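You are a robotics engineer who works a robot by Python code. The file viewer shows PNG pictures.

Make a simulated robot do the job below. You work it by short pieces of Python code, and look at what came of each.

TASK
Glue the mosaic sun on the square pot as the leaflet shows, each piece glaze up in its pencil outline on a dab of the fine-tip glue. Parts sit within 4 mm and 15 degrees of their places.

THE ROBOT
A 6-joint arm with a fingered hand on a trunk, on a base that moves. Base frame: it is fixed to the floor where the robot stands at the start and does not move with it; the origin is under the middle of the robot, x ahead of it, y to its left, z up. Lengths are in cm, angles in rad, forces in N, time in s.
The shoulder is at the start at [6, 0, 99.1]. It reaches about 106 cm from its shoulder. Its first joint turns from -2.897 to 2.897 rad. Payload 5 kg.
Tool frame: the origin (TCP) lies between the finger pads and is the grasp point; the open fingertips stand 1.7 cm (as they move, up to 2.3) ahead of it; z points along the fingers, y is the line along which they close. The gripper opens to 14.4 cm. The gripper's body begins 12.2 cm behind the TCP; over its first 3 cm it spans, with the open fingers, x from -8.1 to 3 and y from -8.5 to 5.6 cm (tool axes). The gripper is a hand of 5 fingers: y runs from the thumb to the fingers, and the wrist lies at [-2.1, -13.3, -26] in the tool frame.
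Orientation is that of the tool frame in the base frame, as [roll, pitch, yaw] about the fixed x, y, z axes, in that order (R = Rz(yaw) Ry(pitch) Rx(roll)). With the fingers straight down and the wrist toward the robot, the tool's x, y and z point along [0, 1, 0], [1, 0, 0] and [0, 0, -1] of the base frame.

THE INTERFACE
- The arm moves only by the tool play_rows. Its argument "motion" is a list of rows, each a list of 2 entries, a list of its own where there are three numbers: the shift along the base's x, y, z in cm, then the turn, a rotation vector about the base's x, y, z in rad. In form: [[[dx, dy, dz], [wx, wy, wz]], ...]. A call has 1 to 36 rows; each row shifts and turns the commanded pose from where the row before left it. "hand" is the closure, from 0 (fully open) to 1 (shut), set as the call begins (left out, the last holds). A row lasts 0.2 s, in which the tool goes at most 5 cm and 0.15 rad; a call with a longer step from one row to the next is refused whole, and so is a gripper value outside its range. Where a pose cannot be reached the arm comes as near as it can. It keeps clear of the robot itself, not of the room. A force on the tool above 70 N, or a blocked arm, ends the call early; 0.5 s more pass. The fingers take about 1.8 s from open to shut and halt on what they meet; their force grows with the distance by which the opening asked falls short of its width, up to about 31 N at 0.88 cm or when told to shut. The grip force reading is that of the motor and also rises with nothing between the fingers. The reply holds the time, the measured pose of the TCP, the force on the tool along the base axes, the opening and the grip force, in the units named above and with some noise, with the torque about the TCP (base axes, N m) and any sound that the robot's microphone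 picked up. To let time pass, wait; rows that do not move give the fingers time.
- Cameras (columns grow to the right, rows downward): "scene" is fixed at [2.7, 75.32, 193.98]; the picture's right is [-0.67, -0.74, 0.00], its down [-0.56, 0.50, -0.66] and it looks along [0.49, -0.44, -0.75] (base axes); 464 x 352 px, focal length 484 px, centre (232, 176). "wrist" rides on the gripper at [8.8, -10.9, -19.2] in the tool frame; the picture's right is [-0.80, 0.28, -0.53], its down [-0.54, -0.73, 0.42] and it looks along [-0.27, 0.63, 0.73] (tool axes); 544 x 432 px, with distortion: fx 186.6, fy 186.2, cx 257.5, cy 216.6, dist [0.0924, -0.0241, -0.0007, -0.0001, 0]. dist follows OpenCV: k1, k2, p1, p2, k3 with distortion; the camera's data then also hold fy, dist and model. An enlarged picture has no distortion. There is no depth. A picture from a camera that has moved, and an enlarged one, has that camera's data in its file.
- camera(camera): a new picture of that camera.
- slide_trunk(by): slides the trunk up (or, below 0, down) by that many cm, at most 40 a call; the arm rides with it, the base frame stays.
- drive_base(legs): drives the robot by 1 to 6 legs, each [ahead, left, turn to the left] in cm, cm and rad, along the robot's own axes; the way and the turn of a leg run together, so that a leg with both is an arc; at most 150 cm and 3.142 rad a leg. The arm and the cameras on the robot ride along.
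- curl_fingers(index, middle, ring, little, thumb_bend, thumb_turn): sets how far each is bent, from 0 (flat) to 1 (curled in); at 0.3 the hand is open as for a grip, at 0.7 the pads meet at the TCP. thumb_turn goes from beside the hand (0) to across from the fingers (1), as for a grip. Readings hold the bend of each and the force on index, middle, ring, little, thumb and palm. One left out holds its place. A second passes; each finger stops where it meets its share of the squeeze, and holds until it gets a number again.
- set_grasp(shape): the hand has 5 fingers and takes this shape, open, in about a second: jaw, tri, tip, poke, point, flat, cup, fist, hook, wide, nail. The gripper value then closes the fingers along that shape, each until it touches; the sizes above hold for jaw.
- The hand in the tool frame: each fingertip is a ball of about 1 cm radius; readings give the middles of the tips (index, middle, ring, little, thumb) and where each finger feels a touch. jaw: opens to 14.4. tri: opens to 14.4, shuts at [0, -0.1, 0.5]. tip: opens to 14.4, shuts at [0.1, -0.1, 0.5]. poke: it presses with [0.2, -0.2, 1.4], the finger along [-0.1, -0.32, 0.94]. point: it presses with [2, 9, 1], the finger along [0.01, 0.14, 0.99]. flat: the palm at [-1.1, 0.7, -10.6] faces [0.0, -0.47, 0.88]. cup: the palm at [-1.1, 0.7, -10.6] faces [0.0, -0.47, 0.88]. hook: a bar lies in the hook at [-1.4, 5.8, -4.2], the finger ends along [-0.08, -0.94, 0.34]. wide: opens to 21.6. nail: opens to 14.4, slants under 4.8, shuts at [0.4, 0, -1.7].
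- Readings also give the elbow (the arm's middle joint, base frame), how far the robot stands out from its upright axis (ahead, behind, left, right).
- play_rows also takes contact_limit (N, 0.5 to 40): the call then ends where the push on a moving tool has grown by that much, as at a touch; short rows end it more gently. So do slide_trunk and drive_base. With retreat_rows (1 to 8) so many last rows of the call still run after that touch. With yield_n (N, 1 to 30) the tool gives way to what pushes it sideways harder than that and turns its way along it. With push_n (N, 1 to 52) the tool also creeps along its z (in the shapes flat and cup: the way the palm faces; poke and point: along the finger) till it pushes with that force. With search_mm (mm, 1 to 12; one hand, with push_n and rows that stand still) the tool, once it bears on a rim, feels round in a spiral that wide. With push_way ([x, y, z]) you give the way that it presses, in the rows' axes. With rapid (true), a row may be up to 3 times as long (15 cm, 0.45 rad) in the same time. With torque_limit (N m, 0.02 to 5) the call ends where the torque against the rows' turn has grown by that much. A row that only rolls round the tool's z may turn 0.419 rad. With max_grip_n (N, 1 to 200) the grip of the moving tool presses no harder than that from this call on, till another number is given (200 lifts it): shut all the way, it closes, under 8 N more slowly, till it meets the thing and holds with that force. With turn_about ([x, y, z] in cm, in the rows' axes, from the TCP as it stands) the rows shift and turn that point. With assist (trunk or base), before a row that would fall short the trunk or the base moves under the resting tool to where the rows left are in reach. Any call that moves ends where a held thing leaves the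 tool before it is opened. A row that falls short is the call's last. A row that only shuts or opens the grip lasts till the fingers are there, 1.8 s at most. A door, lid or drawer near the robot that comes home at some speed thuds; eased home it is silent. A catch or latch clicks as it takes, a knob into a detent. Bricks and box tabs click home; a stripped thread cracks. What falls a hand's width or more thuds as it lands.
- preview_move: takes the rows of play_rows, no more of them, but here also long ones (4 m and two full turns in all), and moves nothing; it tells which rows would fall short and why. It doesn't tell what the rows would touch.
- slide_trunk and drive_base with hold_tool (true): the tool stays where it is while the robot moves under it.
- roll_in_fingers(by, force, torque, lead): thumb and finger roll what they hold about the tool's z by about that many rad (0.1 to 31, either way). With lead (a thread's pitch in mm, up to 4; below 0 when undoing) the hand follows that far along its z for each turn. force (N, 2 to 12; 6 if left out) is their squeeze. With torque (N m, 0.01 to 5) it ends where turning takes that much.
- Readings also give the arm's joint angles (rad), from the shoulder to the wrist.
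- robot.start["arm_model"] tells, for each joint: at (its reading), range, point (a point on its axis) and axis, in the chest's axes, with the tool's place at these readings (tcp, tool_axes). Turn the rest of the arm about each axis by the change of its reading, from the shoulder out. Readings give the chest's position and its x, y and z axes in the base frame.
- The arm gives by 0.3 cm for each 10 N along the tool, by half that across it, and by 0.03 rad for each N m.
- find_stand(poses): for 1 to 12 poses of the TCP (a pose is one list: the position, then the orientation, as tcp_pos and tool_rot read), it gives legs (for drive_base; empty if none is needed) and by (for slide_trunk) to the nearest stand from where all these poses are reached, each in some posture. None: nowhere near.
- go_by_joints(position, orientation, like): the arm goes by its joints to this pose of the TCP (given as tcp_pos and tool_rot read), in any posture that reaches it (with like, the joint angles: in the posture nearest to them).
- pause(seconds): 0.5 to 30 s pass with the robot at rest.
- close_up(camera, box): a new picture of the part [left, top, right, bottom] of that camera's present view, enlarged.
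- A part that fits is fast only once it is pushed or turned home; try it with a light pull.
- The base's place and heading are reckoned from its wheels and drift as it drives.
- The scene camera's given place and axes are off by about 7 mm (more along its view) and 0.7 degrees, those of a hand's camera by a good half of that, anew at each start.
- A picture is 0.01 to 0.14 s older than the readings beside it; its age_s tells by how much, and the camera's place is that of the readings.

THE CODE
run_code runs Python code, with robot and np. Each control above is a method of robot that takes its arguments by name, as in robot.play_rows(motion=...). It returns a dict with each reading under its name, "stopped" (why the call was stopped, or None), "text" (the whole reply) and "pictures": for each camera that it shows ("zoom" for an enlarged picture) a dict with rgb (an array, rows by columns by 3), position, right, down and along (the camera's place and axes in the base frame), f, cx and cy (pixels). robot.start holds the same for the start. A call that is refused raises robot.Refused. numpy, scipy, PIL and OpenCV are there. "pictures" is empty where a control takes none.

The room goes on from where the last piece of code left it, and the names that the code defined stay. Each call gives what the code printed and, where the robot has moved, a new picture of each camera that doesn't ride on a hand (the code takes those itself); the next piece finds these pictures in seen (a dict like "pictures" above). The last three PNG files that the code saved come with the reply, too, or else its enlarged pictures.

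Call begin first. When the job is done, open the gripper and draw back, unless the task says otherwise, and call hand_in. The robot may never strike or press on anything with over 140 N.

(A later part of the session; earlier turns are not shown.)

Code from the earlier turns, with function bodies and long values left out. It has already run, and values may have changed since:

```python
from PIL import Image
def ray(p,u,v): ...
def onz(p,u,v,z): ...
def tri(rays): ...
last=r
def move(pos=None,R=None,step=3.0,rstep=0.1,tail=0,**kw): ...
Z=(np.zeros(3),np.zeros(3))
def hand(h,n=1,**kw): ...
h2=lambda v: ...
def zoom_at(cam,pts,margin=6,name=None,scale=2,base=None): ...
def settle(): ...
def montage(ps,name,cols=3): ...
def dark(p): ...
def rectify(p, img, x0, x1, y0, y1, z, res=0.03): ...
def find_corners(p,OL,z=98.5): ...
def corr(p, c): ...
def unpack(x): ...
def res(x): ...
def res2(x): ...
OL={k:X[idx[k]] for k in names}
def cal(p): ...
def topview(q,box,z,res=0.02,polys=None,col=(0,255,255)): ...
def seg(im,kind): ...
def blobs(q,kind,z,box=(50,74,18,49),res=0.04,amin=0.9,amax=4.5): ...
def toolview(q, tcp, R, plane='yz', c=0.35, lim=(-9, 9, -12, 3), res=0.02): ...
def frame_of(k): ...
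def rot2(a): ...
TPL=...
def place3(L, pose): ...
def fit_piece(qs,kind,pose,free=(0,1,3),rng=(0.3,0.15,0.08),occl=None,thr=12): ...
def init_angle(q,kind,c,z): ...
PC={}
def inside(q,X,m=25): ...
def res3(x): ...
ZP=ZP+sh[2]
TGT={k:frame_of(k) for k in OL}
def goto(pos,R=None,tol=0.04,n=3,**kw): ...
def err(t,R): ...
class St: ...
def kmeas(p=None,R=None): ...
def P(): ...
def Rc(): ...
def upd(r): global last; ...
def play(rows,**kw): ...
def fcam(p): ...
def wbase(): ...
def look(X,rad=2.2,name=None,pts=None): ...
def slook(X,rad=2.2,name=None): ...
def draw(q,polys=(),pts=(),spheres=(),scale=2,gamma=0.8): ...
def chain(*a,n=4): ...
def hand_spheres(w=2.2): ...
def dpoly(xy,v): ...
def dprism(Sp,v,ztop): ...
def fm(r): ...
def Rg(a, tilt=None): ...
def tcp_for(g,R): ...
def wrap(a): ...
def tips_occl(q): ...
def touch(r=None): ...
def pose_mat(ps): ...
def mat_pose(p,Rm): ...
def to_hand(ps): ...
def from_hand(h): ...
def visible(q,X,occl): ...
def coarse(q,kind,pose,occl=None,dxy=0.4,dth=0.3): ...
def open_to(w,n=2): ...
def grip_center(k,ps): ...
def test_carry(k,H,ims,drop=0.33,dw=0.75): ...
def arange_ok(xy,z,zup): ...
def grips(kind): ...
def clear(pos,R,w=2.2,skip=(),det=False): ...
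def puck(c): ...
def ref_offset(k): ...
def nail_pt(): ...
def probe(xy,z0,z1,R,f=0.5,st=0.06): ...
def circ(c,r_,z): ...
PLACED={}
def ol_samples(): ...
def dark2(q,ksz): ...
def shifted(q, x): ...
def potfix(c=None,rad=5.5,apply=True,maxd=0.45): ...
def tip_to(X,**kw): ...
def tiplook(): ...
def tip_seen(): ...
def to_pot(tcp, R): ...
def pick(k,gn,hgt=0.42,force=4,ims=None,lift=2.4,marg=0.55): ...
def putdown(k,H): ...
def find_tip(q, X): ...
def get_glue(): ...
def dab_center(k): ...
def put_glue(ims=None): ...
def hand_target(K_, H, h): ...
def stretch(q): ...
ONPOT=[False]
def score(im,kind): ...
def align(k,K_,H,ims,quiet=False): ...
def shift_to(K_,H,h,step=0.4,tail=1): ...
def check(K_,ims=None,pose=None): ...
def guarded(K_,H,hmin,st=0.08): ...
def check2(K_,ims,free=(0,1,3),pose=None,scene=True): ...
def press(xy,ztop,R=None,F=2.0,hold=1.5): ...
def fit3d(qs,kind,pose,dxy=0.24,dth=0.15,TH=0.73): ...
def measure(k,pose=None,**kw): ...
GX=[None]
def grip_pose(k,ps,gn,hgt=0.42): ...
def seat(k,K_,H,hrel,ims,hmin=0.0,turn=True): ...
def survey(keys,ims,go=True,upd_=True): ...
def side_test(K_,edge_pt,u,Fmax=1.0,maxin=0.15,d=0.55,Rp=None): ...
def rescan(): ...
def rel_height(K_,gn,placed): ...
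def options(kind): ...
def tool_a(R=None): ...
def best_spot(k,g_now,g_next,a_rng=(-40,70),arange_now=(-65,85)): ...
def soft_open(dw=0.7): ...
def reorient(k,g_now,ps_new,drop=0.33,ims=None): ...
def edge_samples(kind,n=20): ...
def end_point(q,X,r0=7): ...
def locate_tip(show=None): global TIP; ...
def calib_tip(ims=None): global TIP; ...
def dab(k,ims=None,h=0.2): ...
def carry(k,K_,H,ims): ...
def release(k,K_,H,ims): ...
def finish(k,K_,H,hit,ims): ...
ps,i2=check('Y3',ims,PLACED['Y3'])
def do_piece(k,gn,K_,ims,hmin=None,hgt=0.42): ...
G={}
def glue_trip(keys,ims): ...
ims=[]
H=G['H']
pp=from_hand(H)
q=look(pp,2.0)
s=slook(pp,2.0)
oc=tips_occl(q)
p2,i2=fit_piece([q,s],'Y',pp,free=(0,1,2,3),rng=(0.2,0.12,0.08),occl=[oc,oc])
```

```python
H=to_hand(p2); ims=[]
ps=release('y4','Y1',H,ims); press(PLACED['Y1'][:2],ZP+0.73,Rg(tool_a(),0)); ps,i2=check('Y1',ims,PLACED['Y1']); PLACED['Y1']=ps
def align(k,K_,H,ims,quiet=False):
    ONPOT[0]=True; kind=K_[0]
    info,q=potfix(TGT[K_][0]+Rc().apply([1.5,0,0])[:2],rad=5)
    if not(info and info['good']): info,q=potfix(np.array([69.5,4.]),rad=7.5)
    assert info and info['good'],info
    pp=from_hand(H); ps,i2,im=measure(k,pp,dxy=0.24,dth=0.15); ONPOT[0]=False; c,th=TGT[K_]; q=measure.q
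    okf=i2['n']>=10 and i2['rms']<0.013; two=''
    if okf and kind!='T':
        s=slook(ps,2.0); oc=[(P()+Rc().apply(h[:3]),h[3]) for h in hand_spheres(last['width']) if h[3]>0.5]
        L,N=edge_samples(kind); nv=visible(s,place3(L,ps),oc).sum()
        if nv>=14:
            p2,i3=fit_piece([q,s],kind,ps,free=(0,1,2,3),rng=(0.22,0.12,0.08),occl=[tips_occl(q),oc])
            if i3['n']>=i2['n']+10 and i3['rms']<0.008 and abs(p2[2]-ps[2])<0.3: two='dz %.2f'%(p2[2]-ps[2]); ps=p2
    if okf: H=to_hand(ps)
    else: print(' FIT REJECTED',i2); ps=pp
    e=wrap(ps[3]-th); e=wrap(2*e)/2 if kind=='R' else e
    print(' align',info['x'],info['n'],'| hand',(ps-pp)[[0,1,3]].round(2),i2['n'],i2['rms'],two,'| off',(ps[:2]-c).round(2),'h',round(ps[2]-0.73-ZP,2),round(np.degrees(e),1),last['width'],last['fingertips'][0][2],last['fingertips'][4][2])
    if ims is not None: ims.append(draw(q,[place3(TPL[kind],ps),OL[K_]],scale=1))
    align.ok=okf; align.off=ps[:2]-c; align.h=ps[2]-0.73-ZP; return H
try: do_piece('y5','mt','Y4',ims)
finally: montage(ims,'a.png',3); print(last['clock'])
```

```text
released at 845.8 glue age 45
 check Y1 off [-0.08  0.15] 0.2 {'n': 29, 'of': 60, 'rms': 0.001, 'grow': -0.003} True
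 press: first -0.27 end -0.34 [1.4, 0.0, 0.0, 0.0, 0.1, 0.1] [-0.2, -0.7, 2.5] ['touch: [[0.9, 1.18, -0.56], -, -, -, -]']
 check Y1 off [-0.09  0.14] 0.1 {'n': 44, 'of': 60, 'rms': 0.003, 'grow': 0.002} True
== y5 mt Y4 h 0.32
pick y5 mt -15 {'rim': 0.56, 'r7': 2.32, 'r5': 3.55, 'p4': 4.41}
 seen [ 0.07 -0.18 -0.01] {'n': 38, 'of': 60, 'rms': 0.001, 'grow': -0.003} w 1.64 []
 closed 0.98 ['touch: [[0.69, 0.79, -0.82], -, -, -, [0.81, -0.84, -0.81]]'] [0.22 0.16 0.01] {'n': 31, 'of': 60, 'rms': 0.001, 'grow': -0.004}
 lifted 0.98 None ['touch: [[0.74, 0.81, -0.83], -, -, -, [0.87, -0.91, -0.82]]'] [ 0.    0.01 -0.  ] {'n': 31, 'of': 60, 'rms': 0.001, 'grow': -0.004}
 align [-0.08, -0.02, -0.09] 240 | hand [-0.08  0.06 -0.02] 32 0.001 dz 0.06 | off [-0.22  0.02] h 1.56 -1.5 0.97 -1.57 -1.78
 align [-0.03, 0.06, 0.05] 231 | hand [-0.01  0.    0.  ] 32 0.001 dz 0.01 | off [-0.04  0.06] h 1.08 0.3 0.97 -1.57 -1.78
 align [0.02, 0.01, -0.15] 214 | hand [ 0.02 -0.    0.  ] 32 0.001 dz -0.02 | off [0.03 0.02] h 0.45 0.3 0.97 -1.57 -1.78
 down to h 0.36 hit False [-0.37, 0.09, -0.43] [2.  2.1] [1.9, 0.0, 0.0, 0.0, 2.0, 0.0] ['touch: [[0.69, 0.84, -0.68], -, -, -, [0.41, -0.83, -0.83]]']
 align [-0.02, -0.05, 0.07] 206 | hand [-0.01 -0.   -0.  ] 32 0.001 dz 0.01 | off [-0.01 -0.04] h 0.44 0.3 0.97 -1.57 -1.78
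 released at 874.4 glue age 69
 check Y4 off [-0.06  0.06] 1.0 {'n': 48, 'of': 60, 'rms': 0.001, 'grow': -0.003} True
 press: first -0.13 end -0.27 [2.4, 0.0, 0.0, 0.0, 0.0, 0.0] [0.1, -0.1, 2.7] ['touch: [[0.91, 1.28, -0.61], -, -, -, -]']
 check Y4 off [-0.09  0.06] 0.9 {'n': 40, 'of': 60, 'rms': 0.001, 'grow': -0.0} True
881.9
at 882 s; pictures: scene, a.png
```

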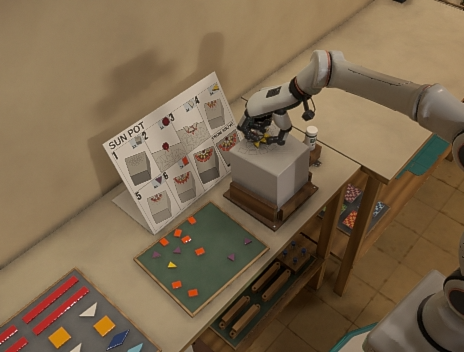

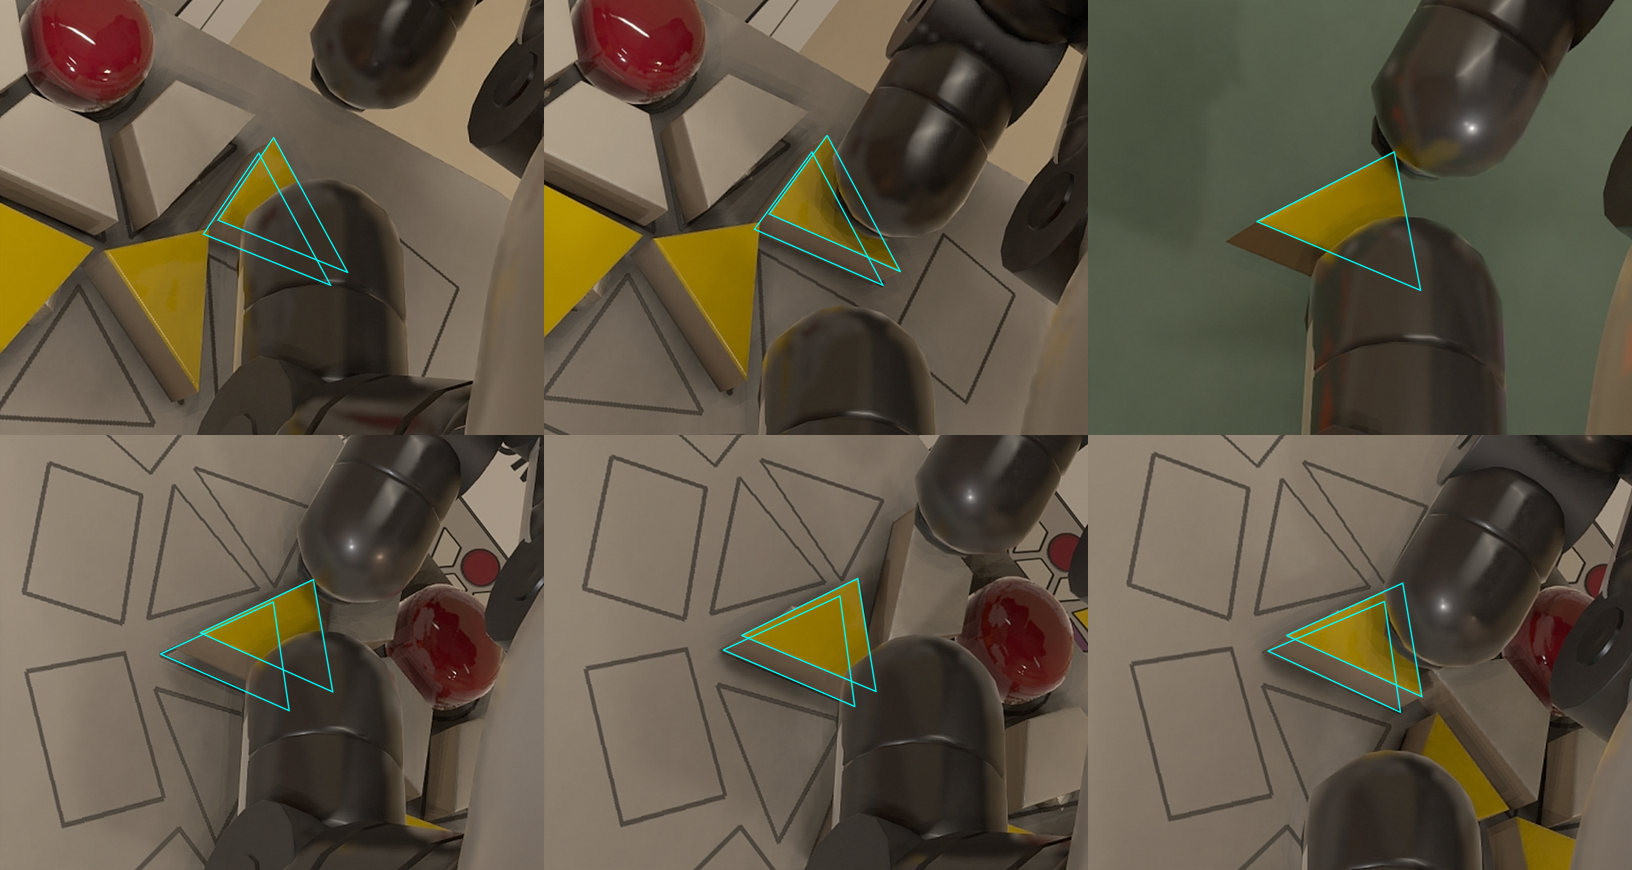

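```python
move(P()+[0,0,3],step=1.5); move([69,-2.5,105],Rg(0,0),tail=1); rescan(); options('Y'); options('P')
ims=[]; survey(['T1','T2','T3','Y1','Y2','Y3','Y4'],ims,go=False); montage(ims,'a.png',2)
```

```text
r1 [-0. -0. -0.] 80 True | r2 [-0. -0.  0.] 80 True | r3 [-0. -0. -0.] 80 True | r4 [ 0. -0. -0.] 80 True | r5 [ 0.03 -0.02 -0.01] 80 True | r6 [-0. -0. -0.] 80 True | r7 [-0. -0. -0.] 80 True | y2 [-0.03  0.09  0.  ] 60 True | p1 [-0.  0.  0.] 60 True | p2 [-0.  0. -0.] 60 True | p3 [-0. -0. -0.] 60 True | p4 [-0. -0.  0.] 60 True | 
y2:  bi 41 (p1 1.77) lt -43 (p2 0.37) mt 92 (p2 0.57) mi -71 (p2 0.44)
Y5:  bi -56 h=0.32/0.32 li 56 h=0.36/0.36 mt -5 h=0.0/0.0
p1:  bt -26 (rim 0.45) lt 97 (r2 0.07) li -66 (r2 0.31) mi 47 (p2 0.4)
p2:  bi 18 (r2 0.38) lt -55 (r4 0.13) mt 58 (p1 0.44)
p3:  bt -20 (cradle 0.8) lt 103 (pot -1.6) li -61 (rim 0.45) mi 53 (pot -0.63)
p4:  bt 41 (rim 0.88) li 1 (rim 0.58) mt -82 (p3 0.66) mi 115 (p3 0.89)
P1:  bt 54 h=0.36/0.36 li 14 h=0.36/0.36 mt -70 h=0.36/0.36
P2:  bt 17 h=0.36/0.36 li -23 h=0.36/0.36
P3:  bt -19 h=0.36/0.36 li -59 h=0.32/0.32 mi 55 h=0.36/0.36
P4:  bt -55 h=0.36/0.36 lt 68 h=0.36/0.36 mi 18 h=0.32/0.32
{'x': [-0.02, -0.03, 0.03], 'r': [-0.001, 0.001, -0.001], 'n': 404, 'of': 404, 'rms': 0.001, 'good': True}
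T1 wrist [0.1  0.09] 5.2 {'n': 70, 'rms': 0.0, 'grow': 1.83} scene [0.12 0.1 ] 5.2 {'n': 84, 'rms': 0.0, 'grow': 1.1}
T2 wrist [-0.05  0.17] 2.3 {'n': 70, 'rms': 0.0, 'grow': 2.09} scene [-0.01  0.16] 1.7 {'n': 84, 'rms': 0.0, 'grow': 1.96}
T3 wrist [0.01 0.01] 0.6 {'n': 84, 'rms': 0.0, 'grow': 1.74} scene [ 0.05 -0.02] 0.6 {'n': 70, 'rms': 0.0, 'grow': 1.84}
Y1 wrist [-0.08  0.14] 0.2 {'n': 60, 'of': 60, 'rms': 0.001, 'grow': -0.004} scene [-0.06  0.16] 0.2 {'n': 60, 'of': 60, 'rms': 0.002, 'grow': -0.004}
Y2 wrist [-0.06  0.08] -1.1 {'n': 60, 'of': 60, 'rms': 0.0, 'grow': -0.003} scene [-0.02  0.09] -1.1 {'n': 60, 'of': 60, 'rms': 0.002, 'grow': -0.004}
Y3 wrist [0.04 0.  ] -0.6 {'n': 60, 'of': 60, 'rms': 0.0, 'grow': -0.004} scene [ 0.08 -0.  ] -0.8 {'n': 60, 'of': 60, 'rms': 0.003, 'grow': -0.014}
Y4 wrist [-0.11  0.06] 1.1 {'n': 60, 'of': 60, 'rms': 0.001, 'grow': -0.005} scene [-0.07  0.06] 1.1 {'n': 60, 'of': 60, 'rms': 0.002, 'grow': -0.003}
at 884 s; pictures: scene, a.png
```

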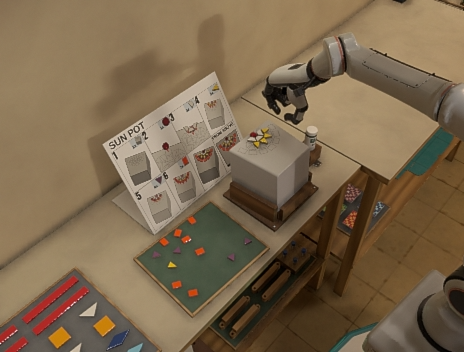

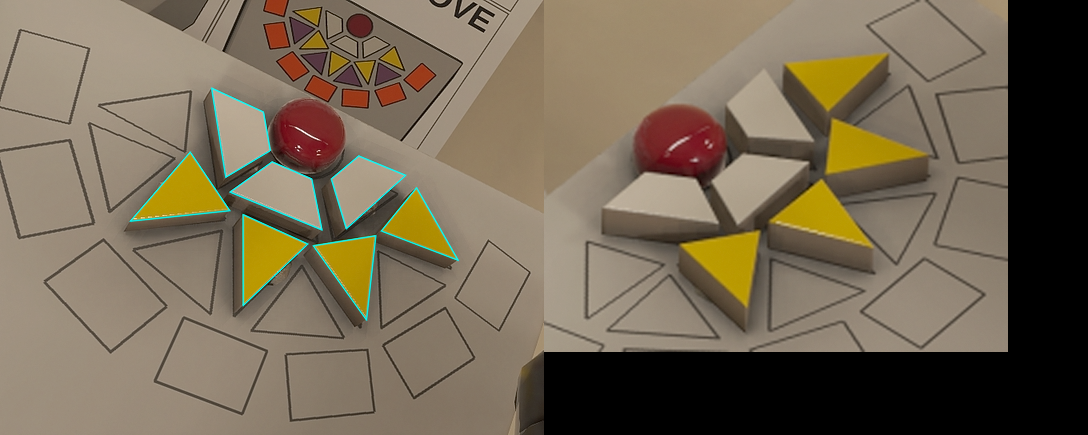

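```python
_align=align
def tipz(): return 0.5*(last['fingertips'][0][2]+last['fingertips'][4][2])
def align(k,K_,H,ims,quiet=False):
    dz=tipz()-G['tz']; G['tz']=tipz()
    return _align(k,K_,(H[0]+[0,0,dz],H[1]),ims)
_pick=pick
def pick(*a,**kw):
    H=_pick(*a,**kw); G['tz']=tipz(); return H
ims=[]
try:
    glue_trip(['Y5'],ims); GX[0]=0.22; do_piece('y2','mt','Y5',ims,hgt=0.46)
finally: GX[0]=None; montage(ims,'a.png',3); print(last['clock'])
```

```text
bottle 2.72 [2.3, 2.0, 0.0, 0.1, 3.2, 0.0] ['touch: [[0.78, 1.46, 0.65], [-0.76, 1.33, 0.58], -, -, [-0.1, -1.93, 0.42]]']
 weight [-0.52, -0.19, -0.03] 2.88
 tip [0.53 0.12 7.94] both
 dab Y5 [array([0.16, 0.05]), array([0.06, 0.03]), array([-0.01, -0.05])] [-0.01  0.01  0.19] 903.3
 seat [ 68.75 -16.48  89.69] None [0.22, -0.48, -0.88] [0.6, -0.1, -1.1]
== y2 mt Y5 h 0.0
pick y2 mt 100 {'p2': 0.65, 'rim': 0.99, 'r5': 2.16, 'r4': 2.73}
 seen [-0.  -0.1  0. ] {'n': 34, 'of': 60, 'rms': 0.001, 'grow': 0.001} w 1.79 []
 closed 0.87 ['touch: [[0.3, 0.8, -0.76], -, -, -, [0.23, -0.88, -0.71]]'] [0.02 0.06 0.  ] {'n': 26, 'of': 60, 'rms': 0.001, 'grow': -0.001}
 lifted 0.84 None ['touch: [[0.26, 0.86, -0.68], -, -, -, [0.35, -0.92, -0.71]]'] [-0.01  0.    0.  ] {'n': 26, 'of': 60, 'rms': 0.001, 'grow': -0.006}
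 align [-0.1, 0.05, 0.0] 110 | hand [ 0.02  0.07 -0.  ] 27 0.001  | off [-0.05  0.19] h 1.58 -0.2 0.81 -1.49 -1.78
 align [0.04, 0.02, 0.03] 97 | hand [ 0. -0. -0.] 27 0.002  | off [0.04 0.02] h 0.88 -0.2 0.81 -1.49 -1.78
 align [0.0, 0.05, -0.03] 83 | hand [ 0. -0.  0.] 27 0.001  | off [0.06 0.07] h 0.45 -0.2 0.81 -1.49 -1.78
 align [0.01, -0.03, -0.02] 83 | hand [ 0. -0.  0.] 27 0.002  | off [ 0.04 -0.02] h 0.44 -0.2 0.81 -1.49 -1.78
 down to h 0.12 hit True [0.13, 0.0, 1.54] [2.7 2.6] [4.5, 0.1, 0.1, 0.1, 2.9, 0.0] ['touch: [[0.29, 0.87, -0.75], -, -, -, [0.16, -0.79, -0.7]]']
 align [-0.03, 0.02, 0.0] 76 | hand [-0. -0.  0.] 27 0.001  | off [-0.01  0.01] h 0.13 -0.2 0.82 -1.49 -1.78
 released at 944.5 glue age 41
 check Y5 off [-0.13  0.03] 1.0 {'n': 37, 'of': 60, 'rms': 0.001, 'grow': -0.004} True
 press: first -0.13 end -0.27 [2.9, 0.1, 0.0, 0.0, 0.0, 0.0] [0.1, 0.0, 2.1] ['touch: [[0.93, 1.18, -0.5], -, -, -, -]']
 check Y5 off [-0.12  0.01] 0.9 {'n': 40, 'of': 60, 'rms': 0.002, 'grow': 0.001} True
952.2
at 952 s; pictures: scene, a.png
```

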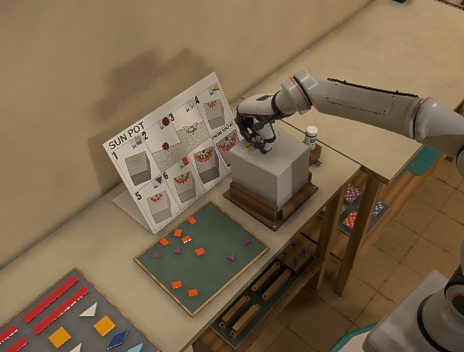

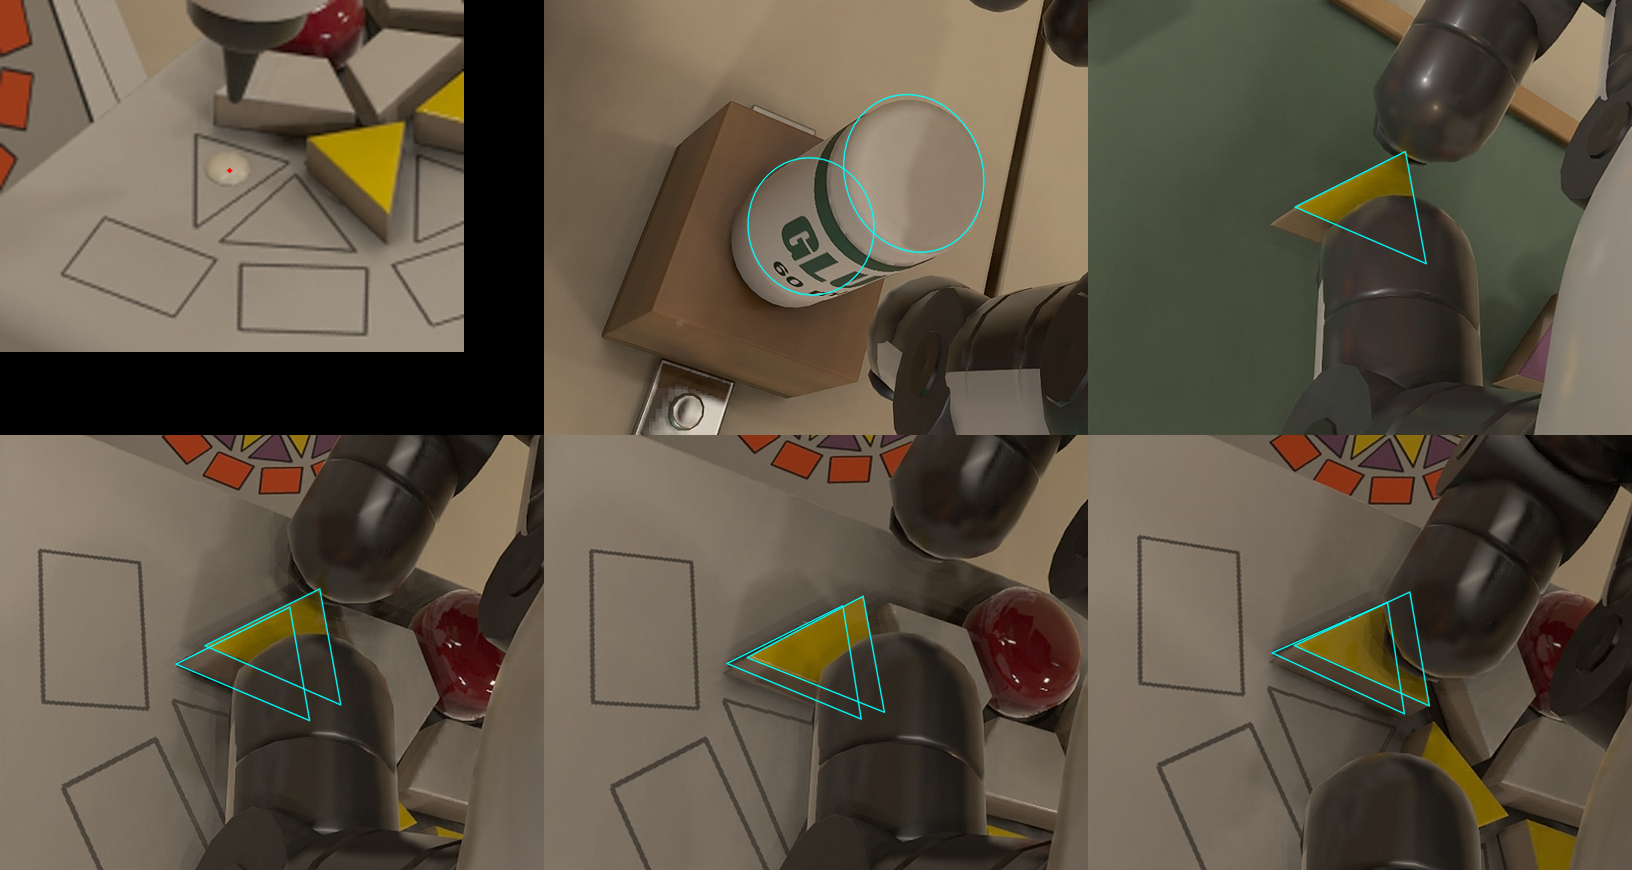

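```python
TG0={k:(v[0].copy(),v[1]) for k,v in TGT.items()}
def dense(v): return np.vstack([np.linspace(a,b,25) for a,b in zip(v,np.roll(v,-1,0))])
def gap(v,w): return min(dpoly(dense(v),w)[0].min(),dpoly(dense(w),v)[0].min())
def aim(K_,lim=0.1):
    c,th=TG0[K_]; kind=K_[0]; nb={n:place3(TPL[n[0]],p)[:,:2] for n,p in PLACED.items() if n!='C' and n!=K_ and np.linalg.norm(p[:2]-c)<3.6}; best=[]
    for dx in np.arange(-0.12,0.121,0.02):
        for dy in np.arange(-0.12,0.121,0.02):
            if np.hypot(dx,dy)>lim+1e-6: continue
            v=TPL[kind]@rot2(th).T+c+[dx,dy]; g={n:gap(v,w) for n,w in nb.items()}; best.append((min(min(g.values()),0.3)-0.1*np.hypot(dx,dy),np.array([dx,dy]),g))
    b=max(best,key=lambda b:b[0]); v=TPL[kind]@rot2(th).T+c
    print(K_,'nominal',{n:round(float(gap(v,w)),2) for n,w in nb.items()},'aim',b[1].round(2),{n:round(float(x),2) for n,x in b[2].items()}); TGT[K_]=(c+b[1],th)
for K_ in ['P1','P2','P3','P4']: aim(K_,0.12)
```

```text
P1 nominal {'T1': 1.01, 'Y2': 0.37, 'Y1': 0.22} aim [-0.08 -0.02] {'T1': 1.05, 'Y2': 0.37, 'Y1': 0.3}
P2 nominal {'T2': 0.8, 'Y3': 0.3, 'Y2': 0.21} aim [-0.1  0. ] {'T2': 0.9, 'Y3': 0.33, 'Y2': 0.3}
P3 nominal {'T3': 1.15, 'T2': 0.71, 'Y3': 0.32, 'Y4': 0.26} aim [-0.04 -0.02] {'T3': 1.2, 'T2': 0.76, 'Y3': 0.32, 'Y4': 0.3}
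P4 nominal {'T3': 0.94, 'Y4': 0.23, 'Y5': 0.17} aim [-0.1   0.06] {'T3': 1.05, 'Y4': 0.28, 'Y5': 0.26}
at 952 s; pictures: none, as the robot has not moved
```

```python
ims=[]
try:
    glue_trip(['P2','P3'],ims); do_piece('p3','bt','P2',ims,hgt=0.46)
finally: montage(ims,'a.png',3); print(last['clock'])
```

```text
bottle 2.8 [2.5, 1.6, 0.0, 0.0, 3.2, 0.0] ['touch: [[0.76, 1.43, 0.61], [-0.94, 1.58, 0.46], -, -, [-0.01, -1.81, 0.42]]']
 weight [-0.6, 0.51, 0.16] 2.8
 tip [-0.12  0.02  7.93] both
 dab P2 [array([-0.02, -0.06]), array([ 0.07, -0.09]), array([0.12, 0.02])] [-0.02  0.03  0.21] 976.6
 dab P3 [array([ 0.1 , -0.03]), array([-0.01, -0.02]), array([-0.07, -0.07])] [0.06 0.02 0.27] 980.2
 seat [ 68.83 -16.14  89.7 ] None [0.26, 0.18, -0.71] [0.3, 0.5, -0.4]
== p3 bt P2 h 0.36
pick p3 bt -13 {'cradle': 0.8, 'rim': 0.94, 'pot': 2.3, 'p4': 3.81}
 seen [ 0.02 -0.07  0.  ] {'n': 32, 'of': 60, 'rms': 0.001, 'grow': -0.004} w 2.0 []
 closed 0.94 ['touch: [[0.41, 0.83, -0.73], -, -, -, [0.6, -1.09, -0.72]]'] [-0.07  0.15  0.01] {'n': 27, 'of': 60, 'rms': 0.002, 'grow': -0.011}
 lifted 0.88 None ['touch: [[0.37, 0.81, -0.75], -, -, -, [0.71, -1.03, -0.73]]'] [0.   0.01 0.  ] {'n': 28, 'of': 60, 'rms': 0.002, 'grow': -0.013}
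 align [-0.02, 0.02, 0.01] 223 | hand [ 0.01  0.01 -0.02] 26 0.001 dz -0.05 | off [ 0.07 -0.01] h 1.53 -1.4 0.96 -1.58 -1.74
 align [-0.0, -0.05, -0.02] 210 | hand [-0. -0.  0.] 28 0.003 dz -0.00 | off [-0.01 -0.06] h 1.02 0.2 0.96 -1.58 -1.74
 align [0.0, 0.06, 0.03] 210 | hand [ 0.04 -0.01  0.02] 28 0.002 dz -0.04 | off [0.03 0.03] h 0.72 1.1 0.96 -1.58 -1.85
 down to h 0.4 hit False [0.11, 0.23, -0.32] [3.3 2.9] [2.5, 0.0, 0.1, 0.0, 2.4, 0.0] ['touch: [[0.46, 0.74, -0.53], -, -, -, [0.54, -1.04, -0.68]]']
 align [0.0, -0.02, 0.01] 206 | hand [0.03 0.01 0.02] 25 0.003 dz 0.04 | off [0.08 0.02] h 0.44 2.1 0.96 -1.65 -1.76
 released at 1019.8 glue age 43
 check P2 off [0.02 0.15] 1.6 {'n': 35, 'of': 60, 'rms': 0.001, 'grow': -0.005} True
 press: first -0.06 end -0.2 [2.7, 0.0, 0.1, 0.0, 0.1, 0.1] [-0.6, 0.5, 2.3] ['touch: [[0.85, 1.15, -0.69], -, -, -, -]']
 check P2 off [-0.07  0.14] 1.9 {'n': 42, 'of': 60, 'rms': 0.002, 'grow': -0.001} True
1027.0
at 1027 s; pictures: scene, a.png
```

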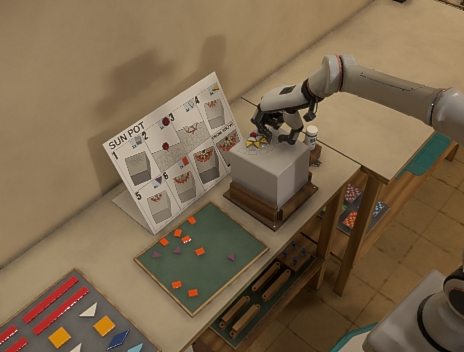

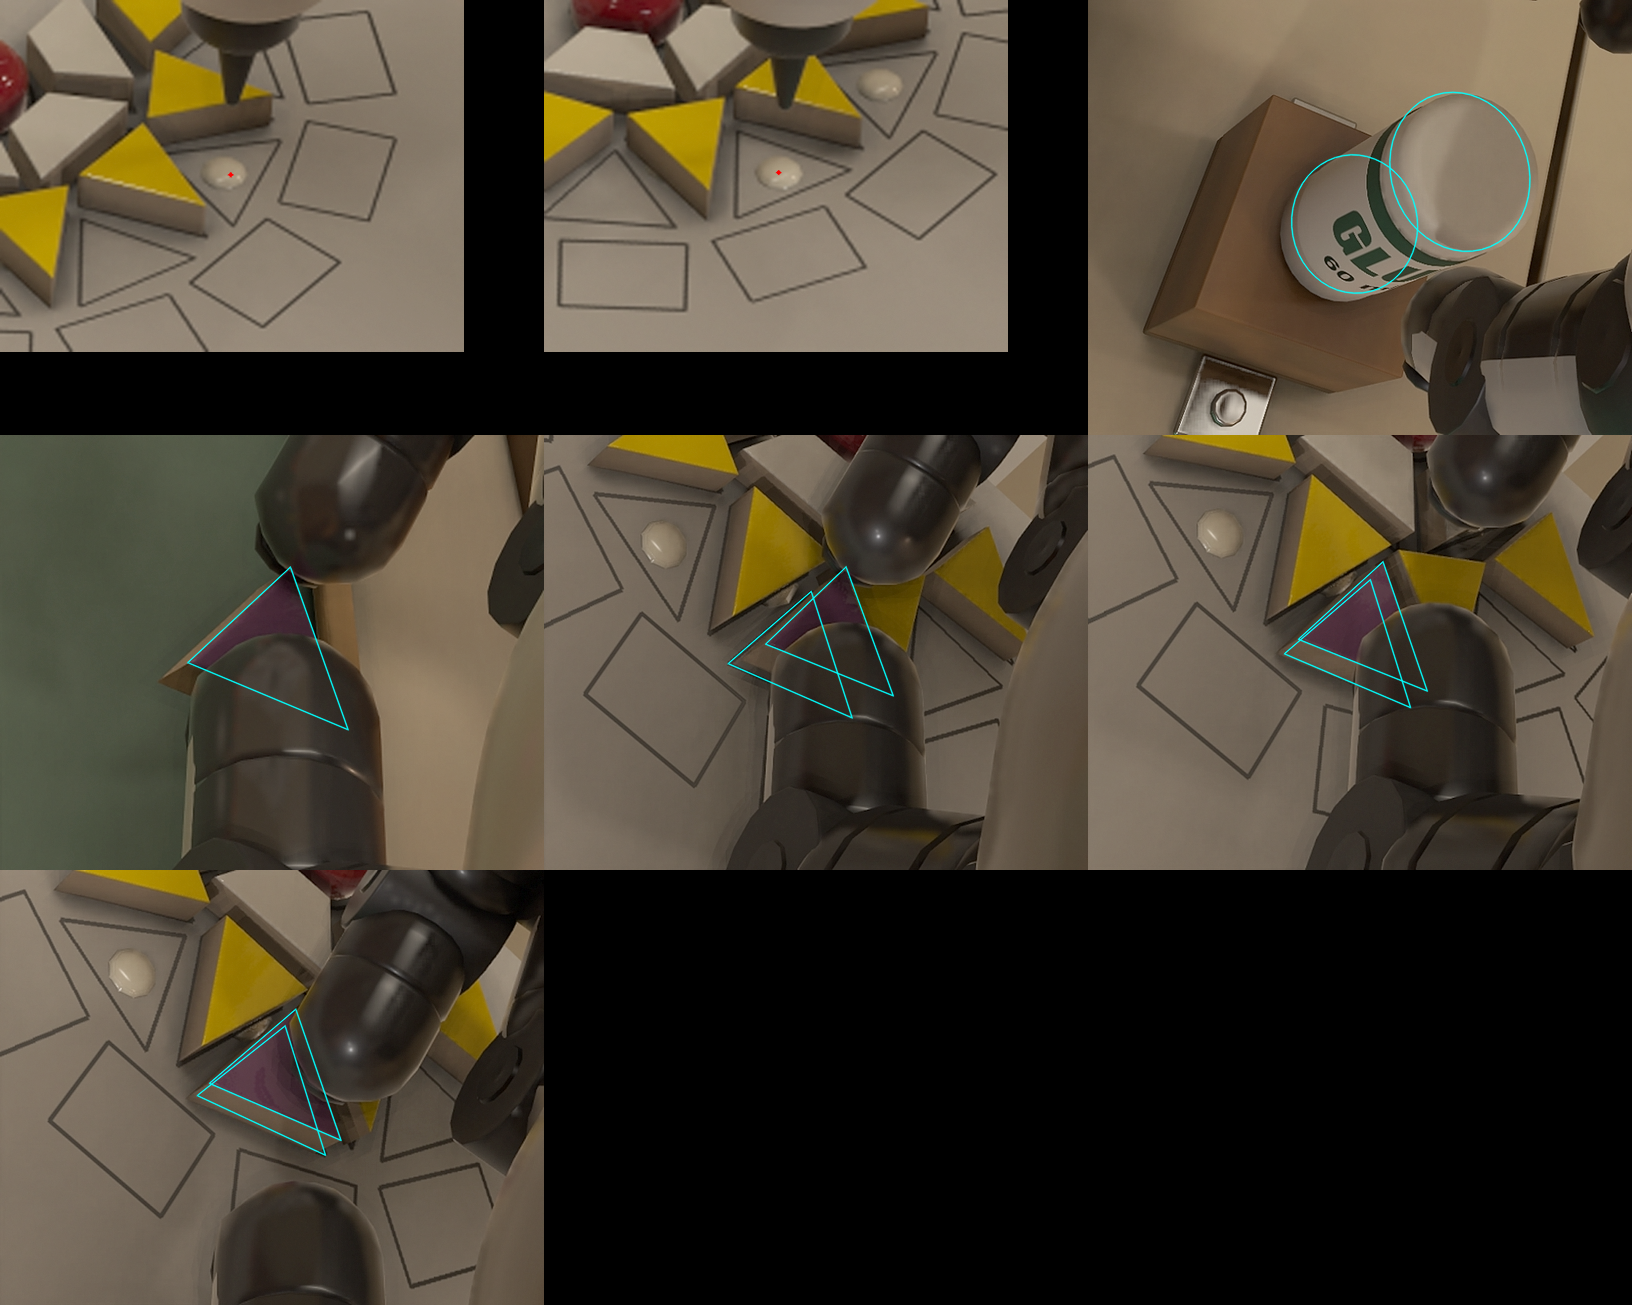

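```python
def do_piece(k,gn,K_,ims,hmin=None,hgt=0.46):
    hp=rel_height(K_,gn,list(PLACED)); hmin=(hp if hp>0.05 else 0.0) if hmin is None else hmin; print('==',k,gn,K_,'h',hp)
    if P()[2]>97: move([P()[0],P()[1],104.0],step=2.5)
    tmp=[]; H=pick(k,gn,ims=tmp,hgt=hgt); ims.append(tmp[-1]); PC.pop(k); G['H']=H
    want=TGT[K_]; R=hand_target(K_,H,1)[1]; G['want']=want
    TGT[K_]=(want[0]-R.apply([0.11,-0.04,0])[:2]*min(1,hmin/0.36),want[1])
    H=carry(k,K_,H,None); G['H']=H; H,hit=seat(k,K_,H,max(hmin,0.2)+0.05,None,hmin=hmin); G['H']=H
    if hit and align.h>0.12: play([((0,0,0.16),(0,0,0)),Z]); H=align(k,K_,H,None); G['H']=H
    ims.append(draw(measure.q,[place3(TPL[K_[0]],from_hand(H)),OL[K_]],scale=1))
    assert np.linalg.norm(align.off)<0.12 and align.h<0.58
    end_piece(k,K_,H,ims)
def end_piece(k,K_,H,ims):
    TGT[K_]=TG0[K_]
    ps=release(k,K_,H,None); d=ps[:2]-TGT[K_][0]; assert np.linalg.norm(d)<0.27 and abs(wrap(2*(ps[3]-TGT[K_][1]))/2)<0.17,'look first'
    press(PLACED[K_][:2],ZP+0.73,Rg(tool_a(),0)); ps,i2=check(K_,ims,PLACED[K_])
    if i2['n']>=20 and i2['rms']<0.01: PLACED[K_]=ps
TGT['P2']=TG0['P2']; ims=[]
try: do_piece('p4','bt','P3',ims)
finally: montage(ims,'a.png',3); print(last['clock'])
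```

```text
== p4 bt P3 h 0.36
pick p4 bt 49 {'rim': 0.92, 'r5': 2.42, 'pot': 7.13, 'r4': 7.27}
 seen [ 0.07 -0.05  0.  ] {'n': 32, 'of': 60, 'rms': 0.001, 'grow': 0.004} w 1.84 []
 closed 1.02 ['touch: [[0.52, 0.81, -0.66], -, -, -, [0.33, -1.03, -0.78]]'] [-0.04  0.05  0.01] {'n': 27, 'of': 60, 'rms': 0.002, 'grow': 0.002}
 lifted 0.97 None ['touch: [[0.53, 0.86, -0.78], -, -, -, [0.45, -1.02, -0.75]]'] [-0.   -0.01  0.  ] {'n': 28, 'of': 60, 'rms': 0.001, 'grow': -0.004}
 align [-0.06, 0.03, -0.03] 174 | hand [-0.06  0.15  0.01] 26 0.003 dz 0.19 | off [-0.16  0.21] h 1.77 0.8 0.97 -1.54 -1.77
 align [0.1, -0.03, 0.07] 157 | hand [-0.01 -0.01 -0.  ] 28 0.002  | off [ 0.1  -0.04] h 1.08 -0.2 0.97 -1.54 -1.77
 align [0.04, 0.03, 0.05] 144 | hand [-0.01  0.03 -0.  ] 29 0.002 dz 0.02 | off [0.06 0.04] h 0.7 -0.3 0.97 -1.54 -1.77
 down to h 0.38 hit True [0.26, 0.54, 1.5] [2.9 2.8] [5.0, 0.0, 0.0, 0.1, 3.3, 0.0] ['touch: [[0.59, 0.83, -0.62], -, -, -, [0.61, -1.0, -0.67]]']
 align [-0.09, -0.05, 0.01] 136 | hand [-0.02  0.02  0.  ] 25 0.002 dz 0.01 | off [-0.05 -0.02] h 0.42 -0.3 0.97 -1.57 -1.77
 align [0.02, -0.04, -0.08] 142 | hand [ 0.   -0.01 -0.  ] 31 0.002  | off [-0.02 -0.06] h 0.5 -0.5 0.97 -1.57 -1.77
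 released at 1052.1 glue age 72
 check P3 off [ 0.09 -0.27] -0.4 {'n': 32, 'of': 60, 'rms': 0.002, 'grow': -0.003} True
1053.0
Traceback (most recent call last):
  File "code112", line 18, in <module>
    try: do_piece('p4','bt','P3',ims)
         ~~~~~~~~^^^^^^^^^^^^^^^^^^^^
  File "code112", line 11, in do_piece
    end_piece(k,K_,H,ims)
    ~~~~~~~~~^^^^^^^^^^^^
  File "code112", line 14, in end_piece
    ps=release(k,K_,H,None); d=ps[:2]-TGT[K_][0]; assert np.linalg.norm(d)<0.27 and abs(wrap(2*(ps[3]-TGT[K_][1]))/2)<0.17,'look first'
                                                         ^^^^^^^^^^^^^^^^^^^^^^^^^^^^^^^^^^^^^^^^^^^^^^^^^^^^^^^^^^^^^^^^^
AssertionError: look first
at 1053 s; pictures: scene, a.png
```

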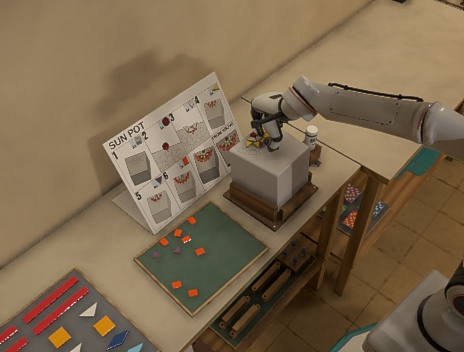

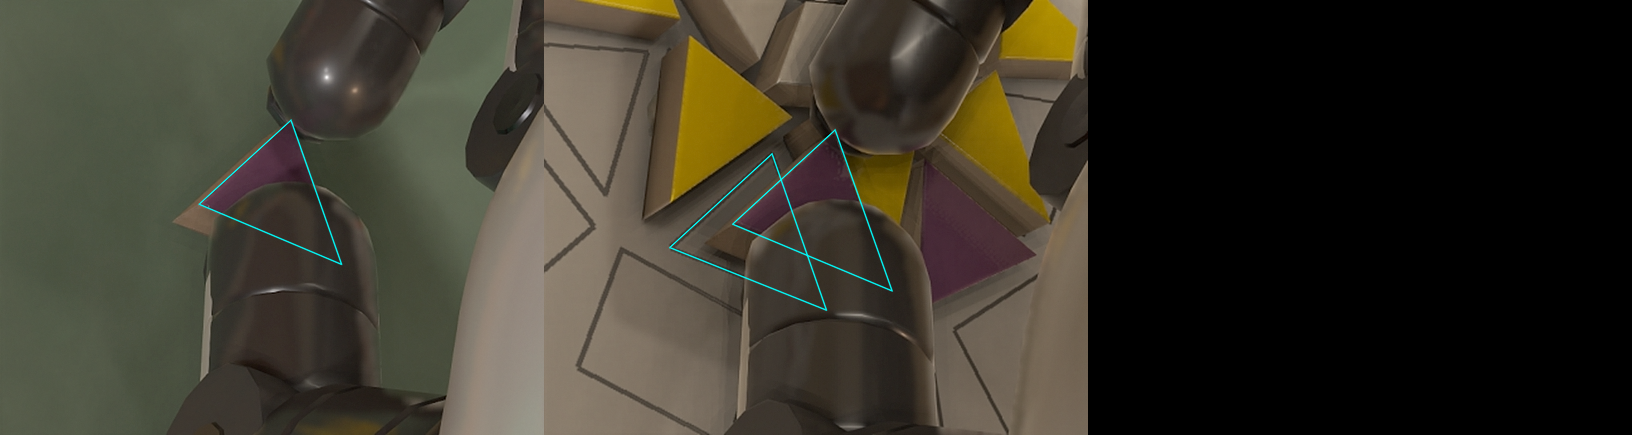

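```python
move(P()+[0,-3.5,1.2],step=2.5,tail=1); potfix(np.array([69,6.]),rad=5)
q=look(PLACED['P3'],2.0); s=slook(PLACED['P3'],2.0); oc=[(P()+Rc().apply(h[:3]),h[3]) for h in hand_spheres(last['width']) if h[3]>0.5]
for fr in [(0,1,3),(0,1,2,3),(0,1,2,3,4,5)]:
    p2,i2=fit_piece([q,s],'P',PLACED['P3'],free=fr,rng=(0.2,0.12,0.08),occl=[tips_occl(q),oc]); print((p2[:2]-TG0['P3'][0]).round(2),round(p2[2]-ZP,2),round(np.degrees(p2[3]-TG0['P3'][1]),1),p2[4:].round(2),i2)
montage([draw(q,[place3(TPL['P'],p2),OL['P3']],scale=1),draw(s,[place3(TPL['P'],p2)],scale=1),draw(s,scale=1)],'a.png',3); print(last['clock'])
```

```text
[ 0.14 -0.38] 0.73 0.2 [0. 0.] {'n': 98, 'of': 120, 'rms': 0.016, 'grow': 0.06}
[ 0.11 -0.34] 0.8 -0.0 [0. 0.] {'n': 97, 'of': 120, 'rms': 0.013, 'grow': 0.057}
[ 0.07 -0.2 ] 0.86 -0.5 [-0.03 -0.12] {'n': 103, 'of': 120, 'rms': 0.013, 'grow': -0.013}
1054.0
at 1054 s; pictures: scene, a.png
```

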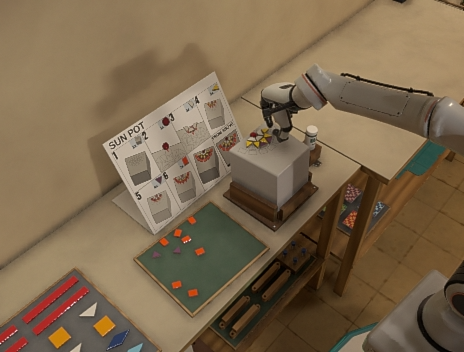

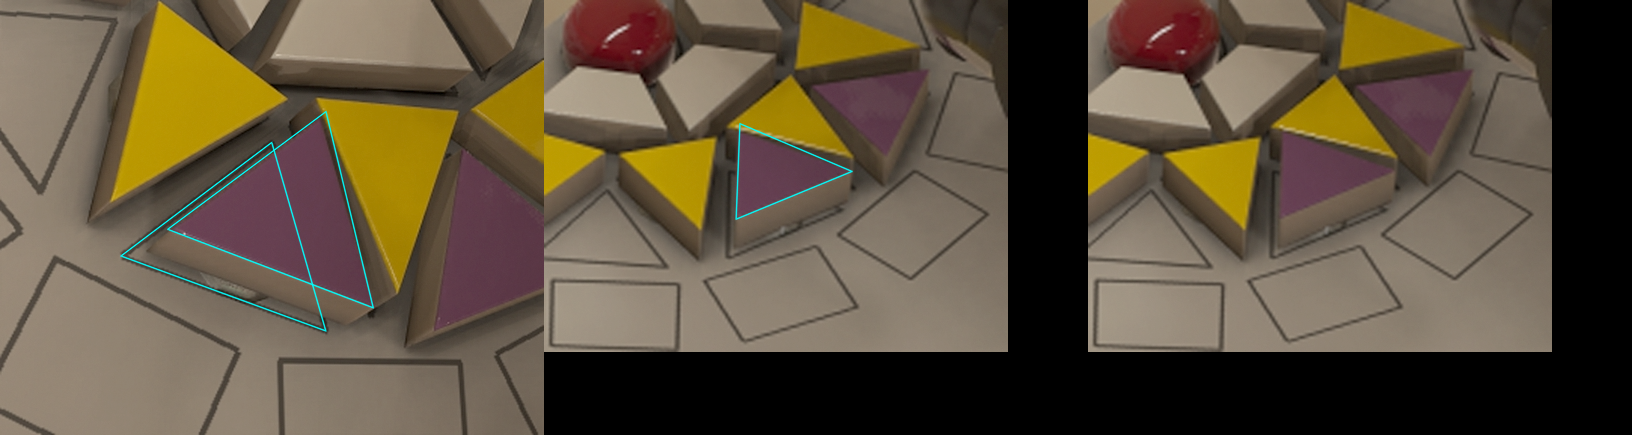

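```python
p0=np.r_[TG0['P3'][0]+[0.12,-0.3],ZP+0.73,TG0['P3'][1],0,0]
ims=[]
for qq in ([q],[s]):
    p2,i2=fit3d(qq,'P',p0,0.16,0.09); print((p2[:2]-TG0['P3'][0]).round(2),round(np.degrees(p2[3]-TG0['P3'][1]),1),i2)
    b=p2.copy(); b[2]-=0.73; ims.append(draw(stretch(qq[0]),[place3(TPL['P'],p2),place3(TPL['P'],b)],scale=2))
montage(ims,'a.png',2) if False else Image.fromarray(ims[0]).save('a.png'); Image.fromarray(ims[1]).save('b.png')
```

```text
[ 0.1  -0.42] 6.9 {'n': 56, 'rms': 0.0, 'grow': 1.16}
[ 0.31 -0.4 ] 1.1 {'n': 56, 'rms': 0.0, 'grow': 0.85}
at 1054 s; pictures: a.png, b.png
```

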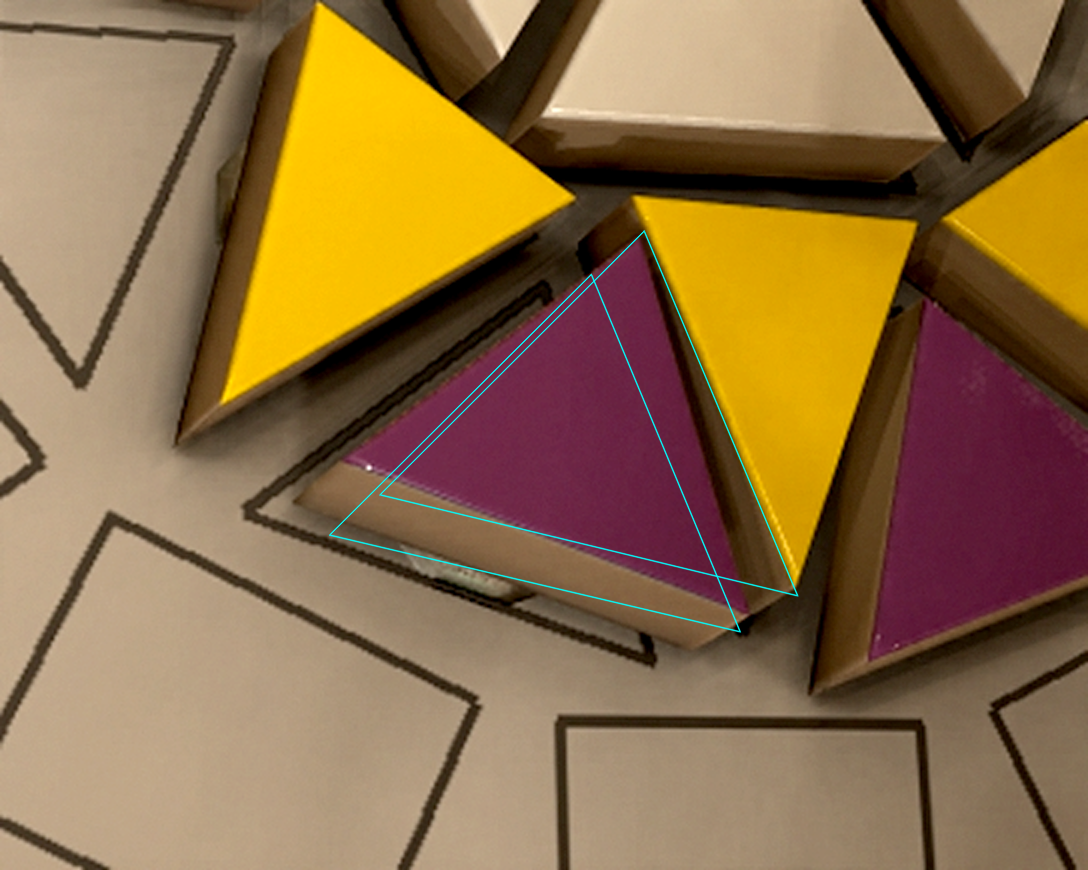

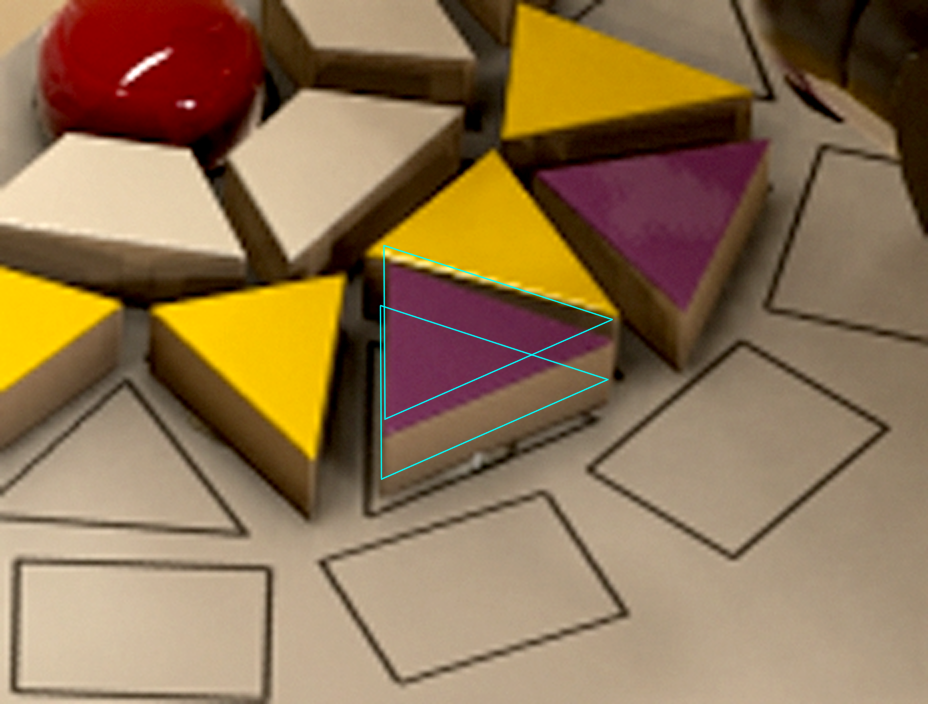

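```python
Xs=[]
for w,sc_ in [((641,234),(386,260)),((750,615),(612,341)),((341,461),(386,436))]:
    X_,e=tri([ray(q,*h2(w)),ray(s,*h2(sc_))]); Xs.append(X_); print(X_.round(2),round(X_[2]-ZP,2),np.round(e,2),onz(q,*h2(w),ZP+0.72).round(2))
print(OL['P3'].round(2)); print(np.mean(Xs,0)[:2]-TG0['P3'][0]); print(onz(q,*h2((294,503)),ZP),onz(q,*h2((697,651)),ZP))
```

```text
[70.34  4.51 99.63] 0.82 [0.03 0.03] [70.36  4.45 99.54]
[68.33  3.71 99.61] 0.79 [0.02 0.02] [68.35  3.66 99.54]
[68.79  6.01 99.61] 0.79 [0.01 0.01] [68.82  5.98 99.54]
[[70.27  4.72 98.82]
 [68.25  3.91 98.82]
 [68.72  6.24 98.82]]
[ 0.07670089 -0.21232063]
[68.81059161  5.97040017 98.81558373] [68.34482363  3.64497939 98.81558373]
at 1054 s; pictures: none, as the robot has not moved
```

```python
PLACED['P3']=np.r_[TG0['P3'][0]+[0.09,-0.25],ZP+0.73,TG0['P3'][1],0,0]
xy=PLACED['P3'][:2]; R=Rg(tool_a(),0); n=nail_pt()+[0.45,-0.5,0]
move(np.r_[xy,ZP+1.3]-R.apply(n),R,step=2); potfix(np.array([69,6.]),rad=5); move(np.r_[xy,ZP+0.8]-Rc().apply(n),step=0.5)
for i in range(9):
    r=play([((0,0,-0.06),(0,0,0))])
    if r['finger forces'][0]>1.0: break
print(r['finger forces'],touch())
for i in range(3):
    r=play([((-0.025,0.075,0),(0,0,0)),Z,Z]); print(r['mean force'],r['finger forces'][0],touch())
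move(P()+[0,0,0.8],step=0.4); ims=[]; ps,i2=check('P3',ims,PLACED['P3']); montage(ims,'a.png',1); print(last['clock'])
```

```text
[1.4, 0.0, 0.0, 0.1, 0.1, 0.0] ['touch: [[0.93, 1.29, -0.63], -, -, -, -]']
[0.52, -1.17, 2.37] 2.7 ['touch: [[0.89, 1.25, -0.61], -, -, -, -]']
[0.04, -0.68, 2.82] 3.1 ['touch: [[0.91, 1.31, -0.52], -, -, -, -]']
[-0.2, -0.68, 2.28] 2.3 ['touch: [[0.84, 1.3, -0.49], -, -, -, -]']
 check P3 off [ 0.08 -0.25] -0.4 {'n': 46, 'of': 60, 'rms': 0.002, 'grow': -0.003} True
1060.1
at 1060 s; pictures: scene, a.png
```

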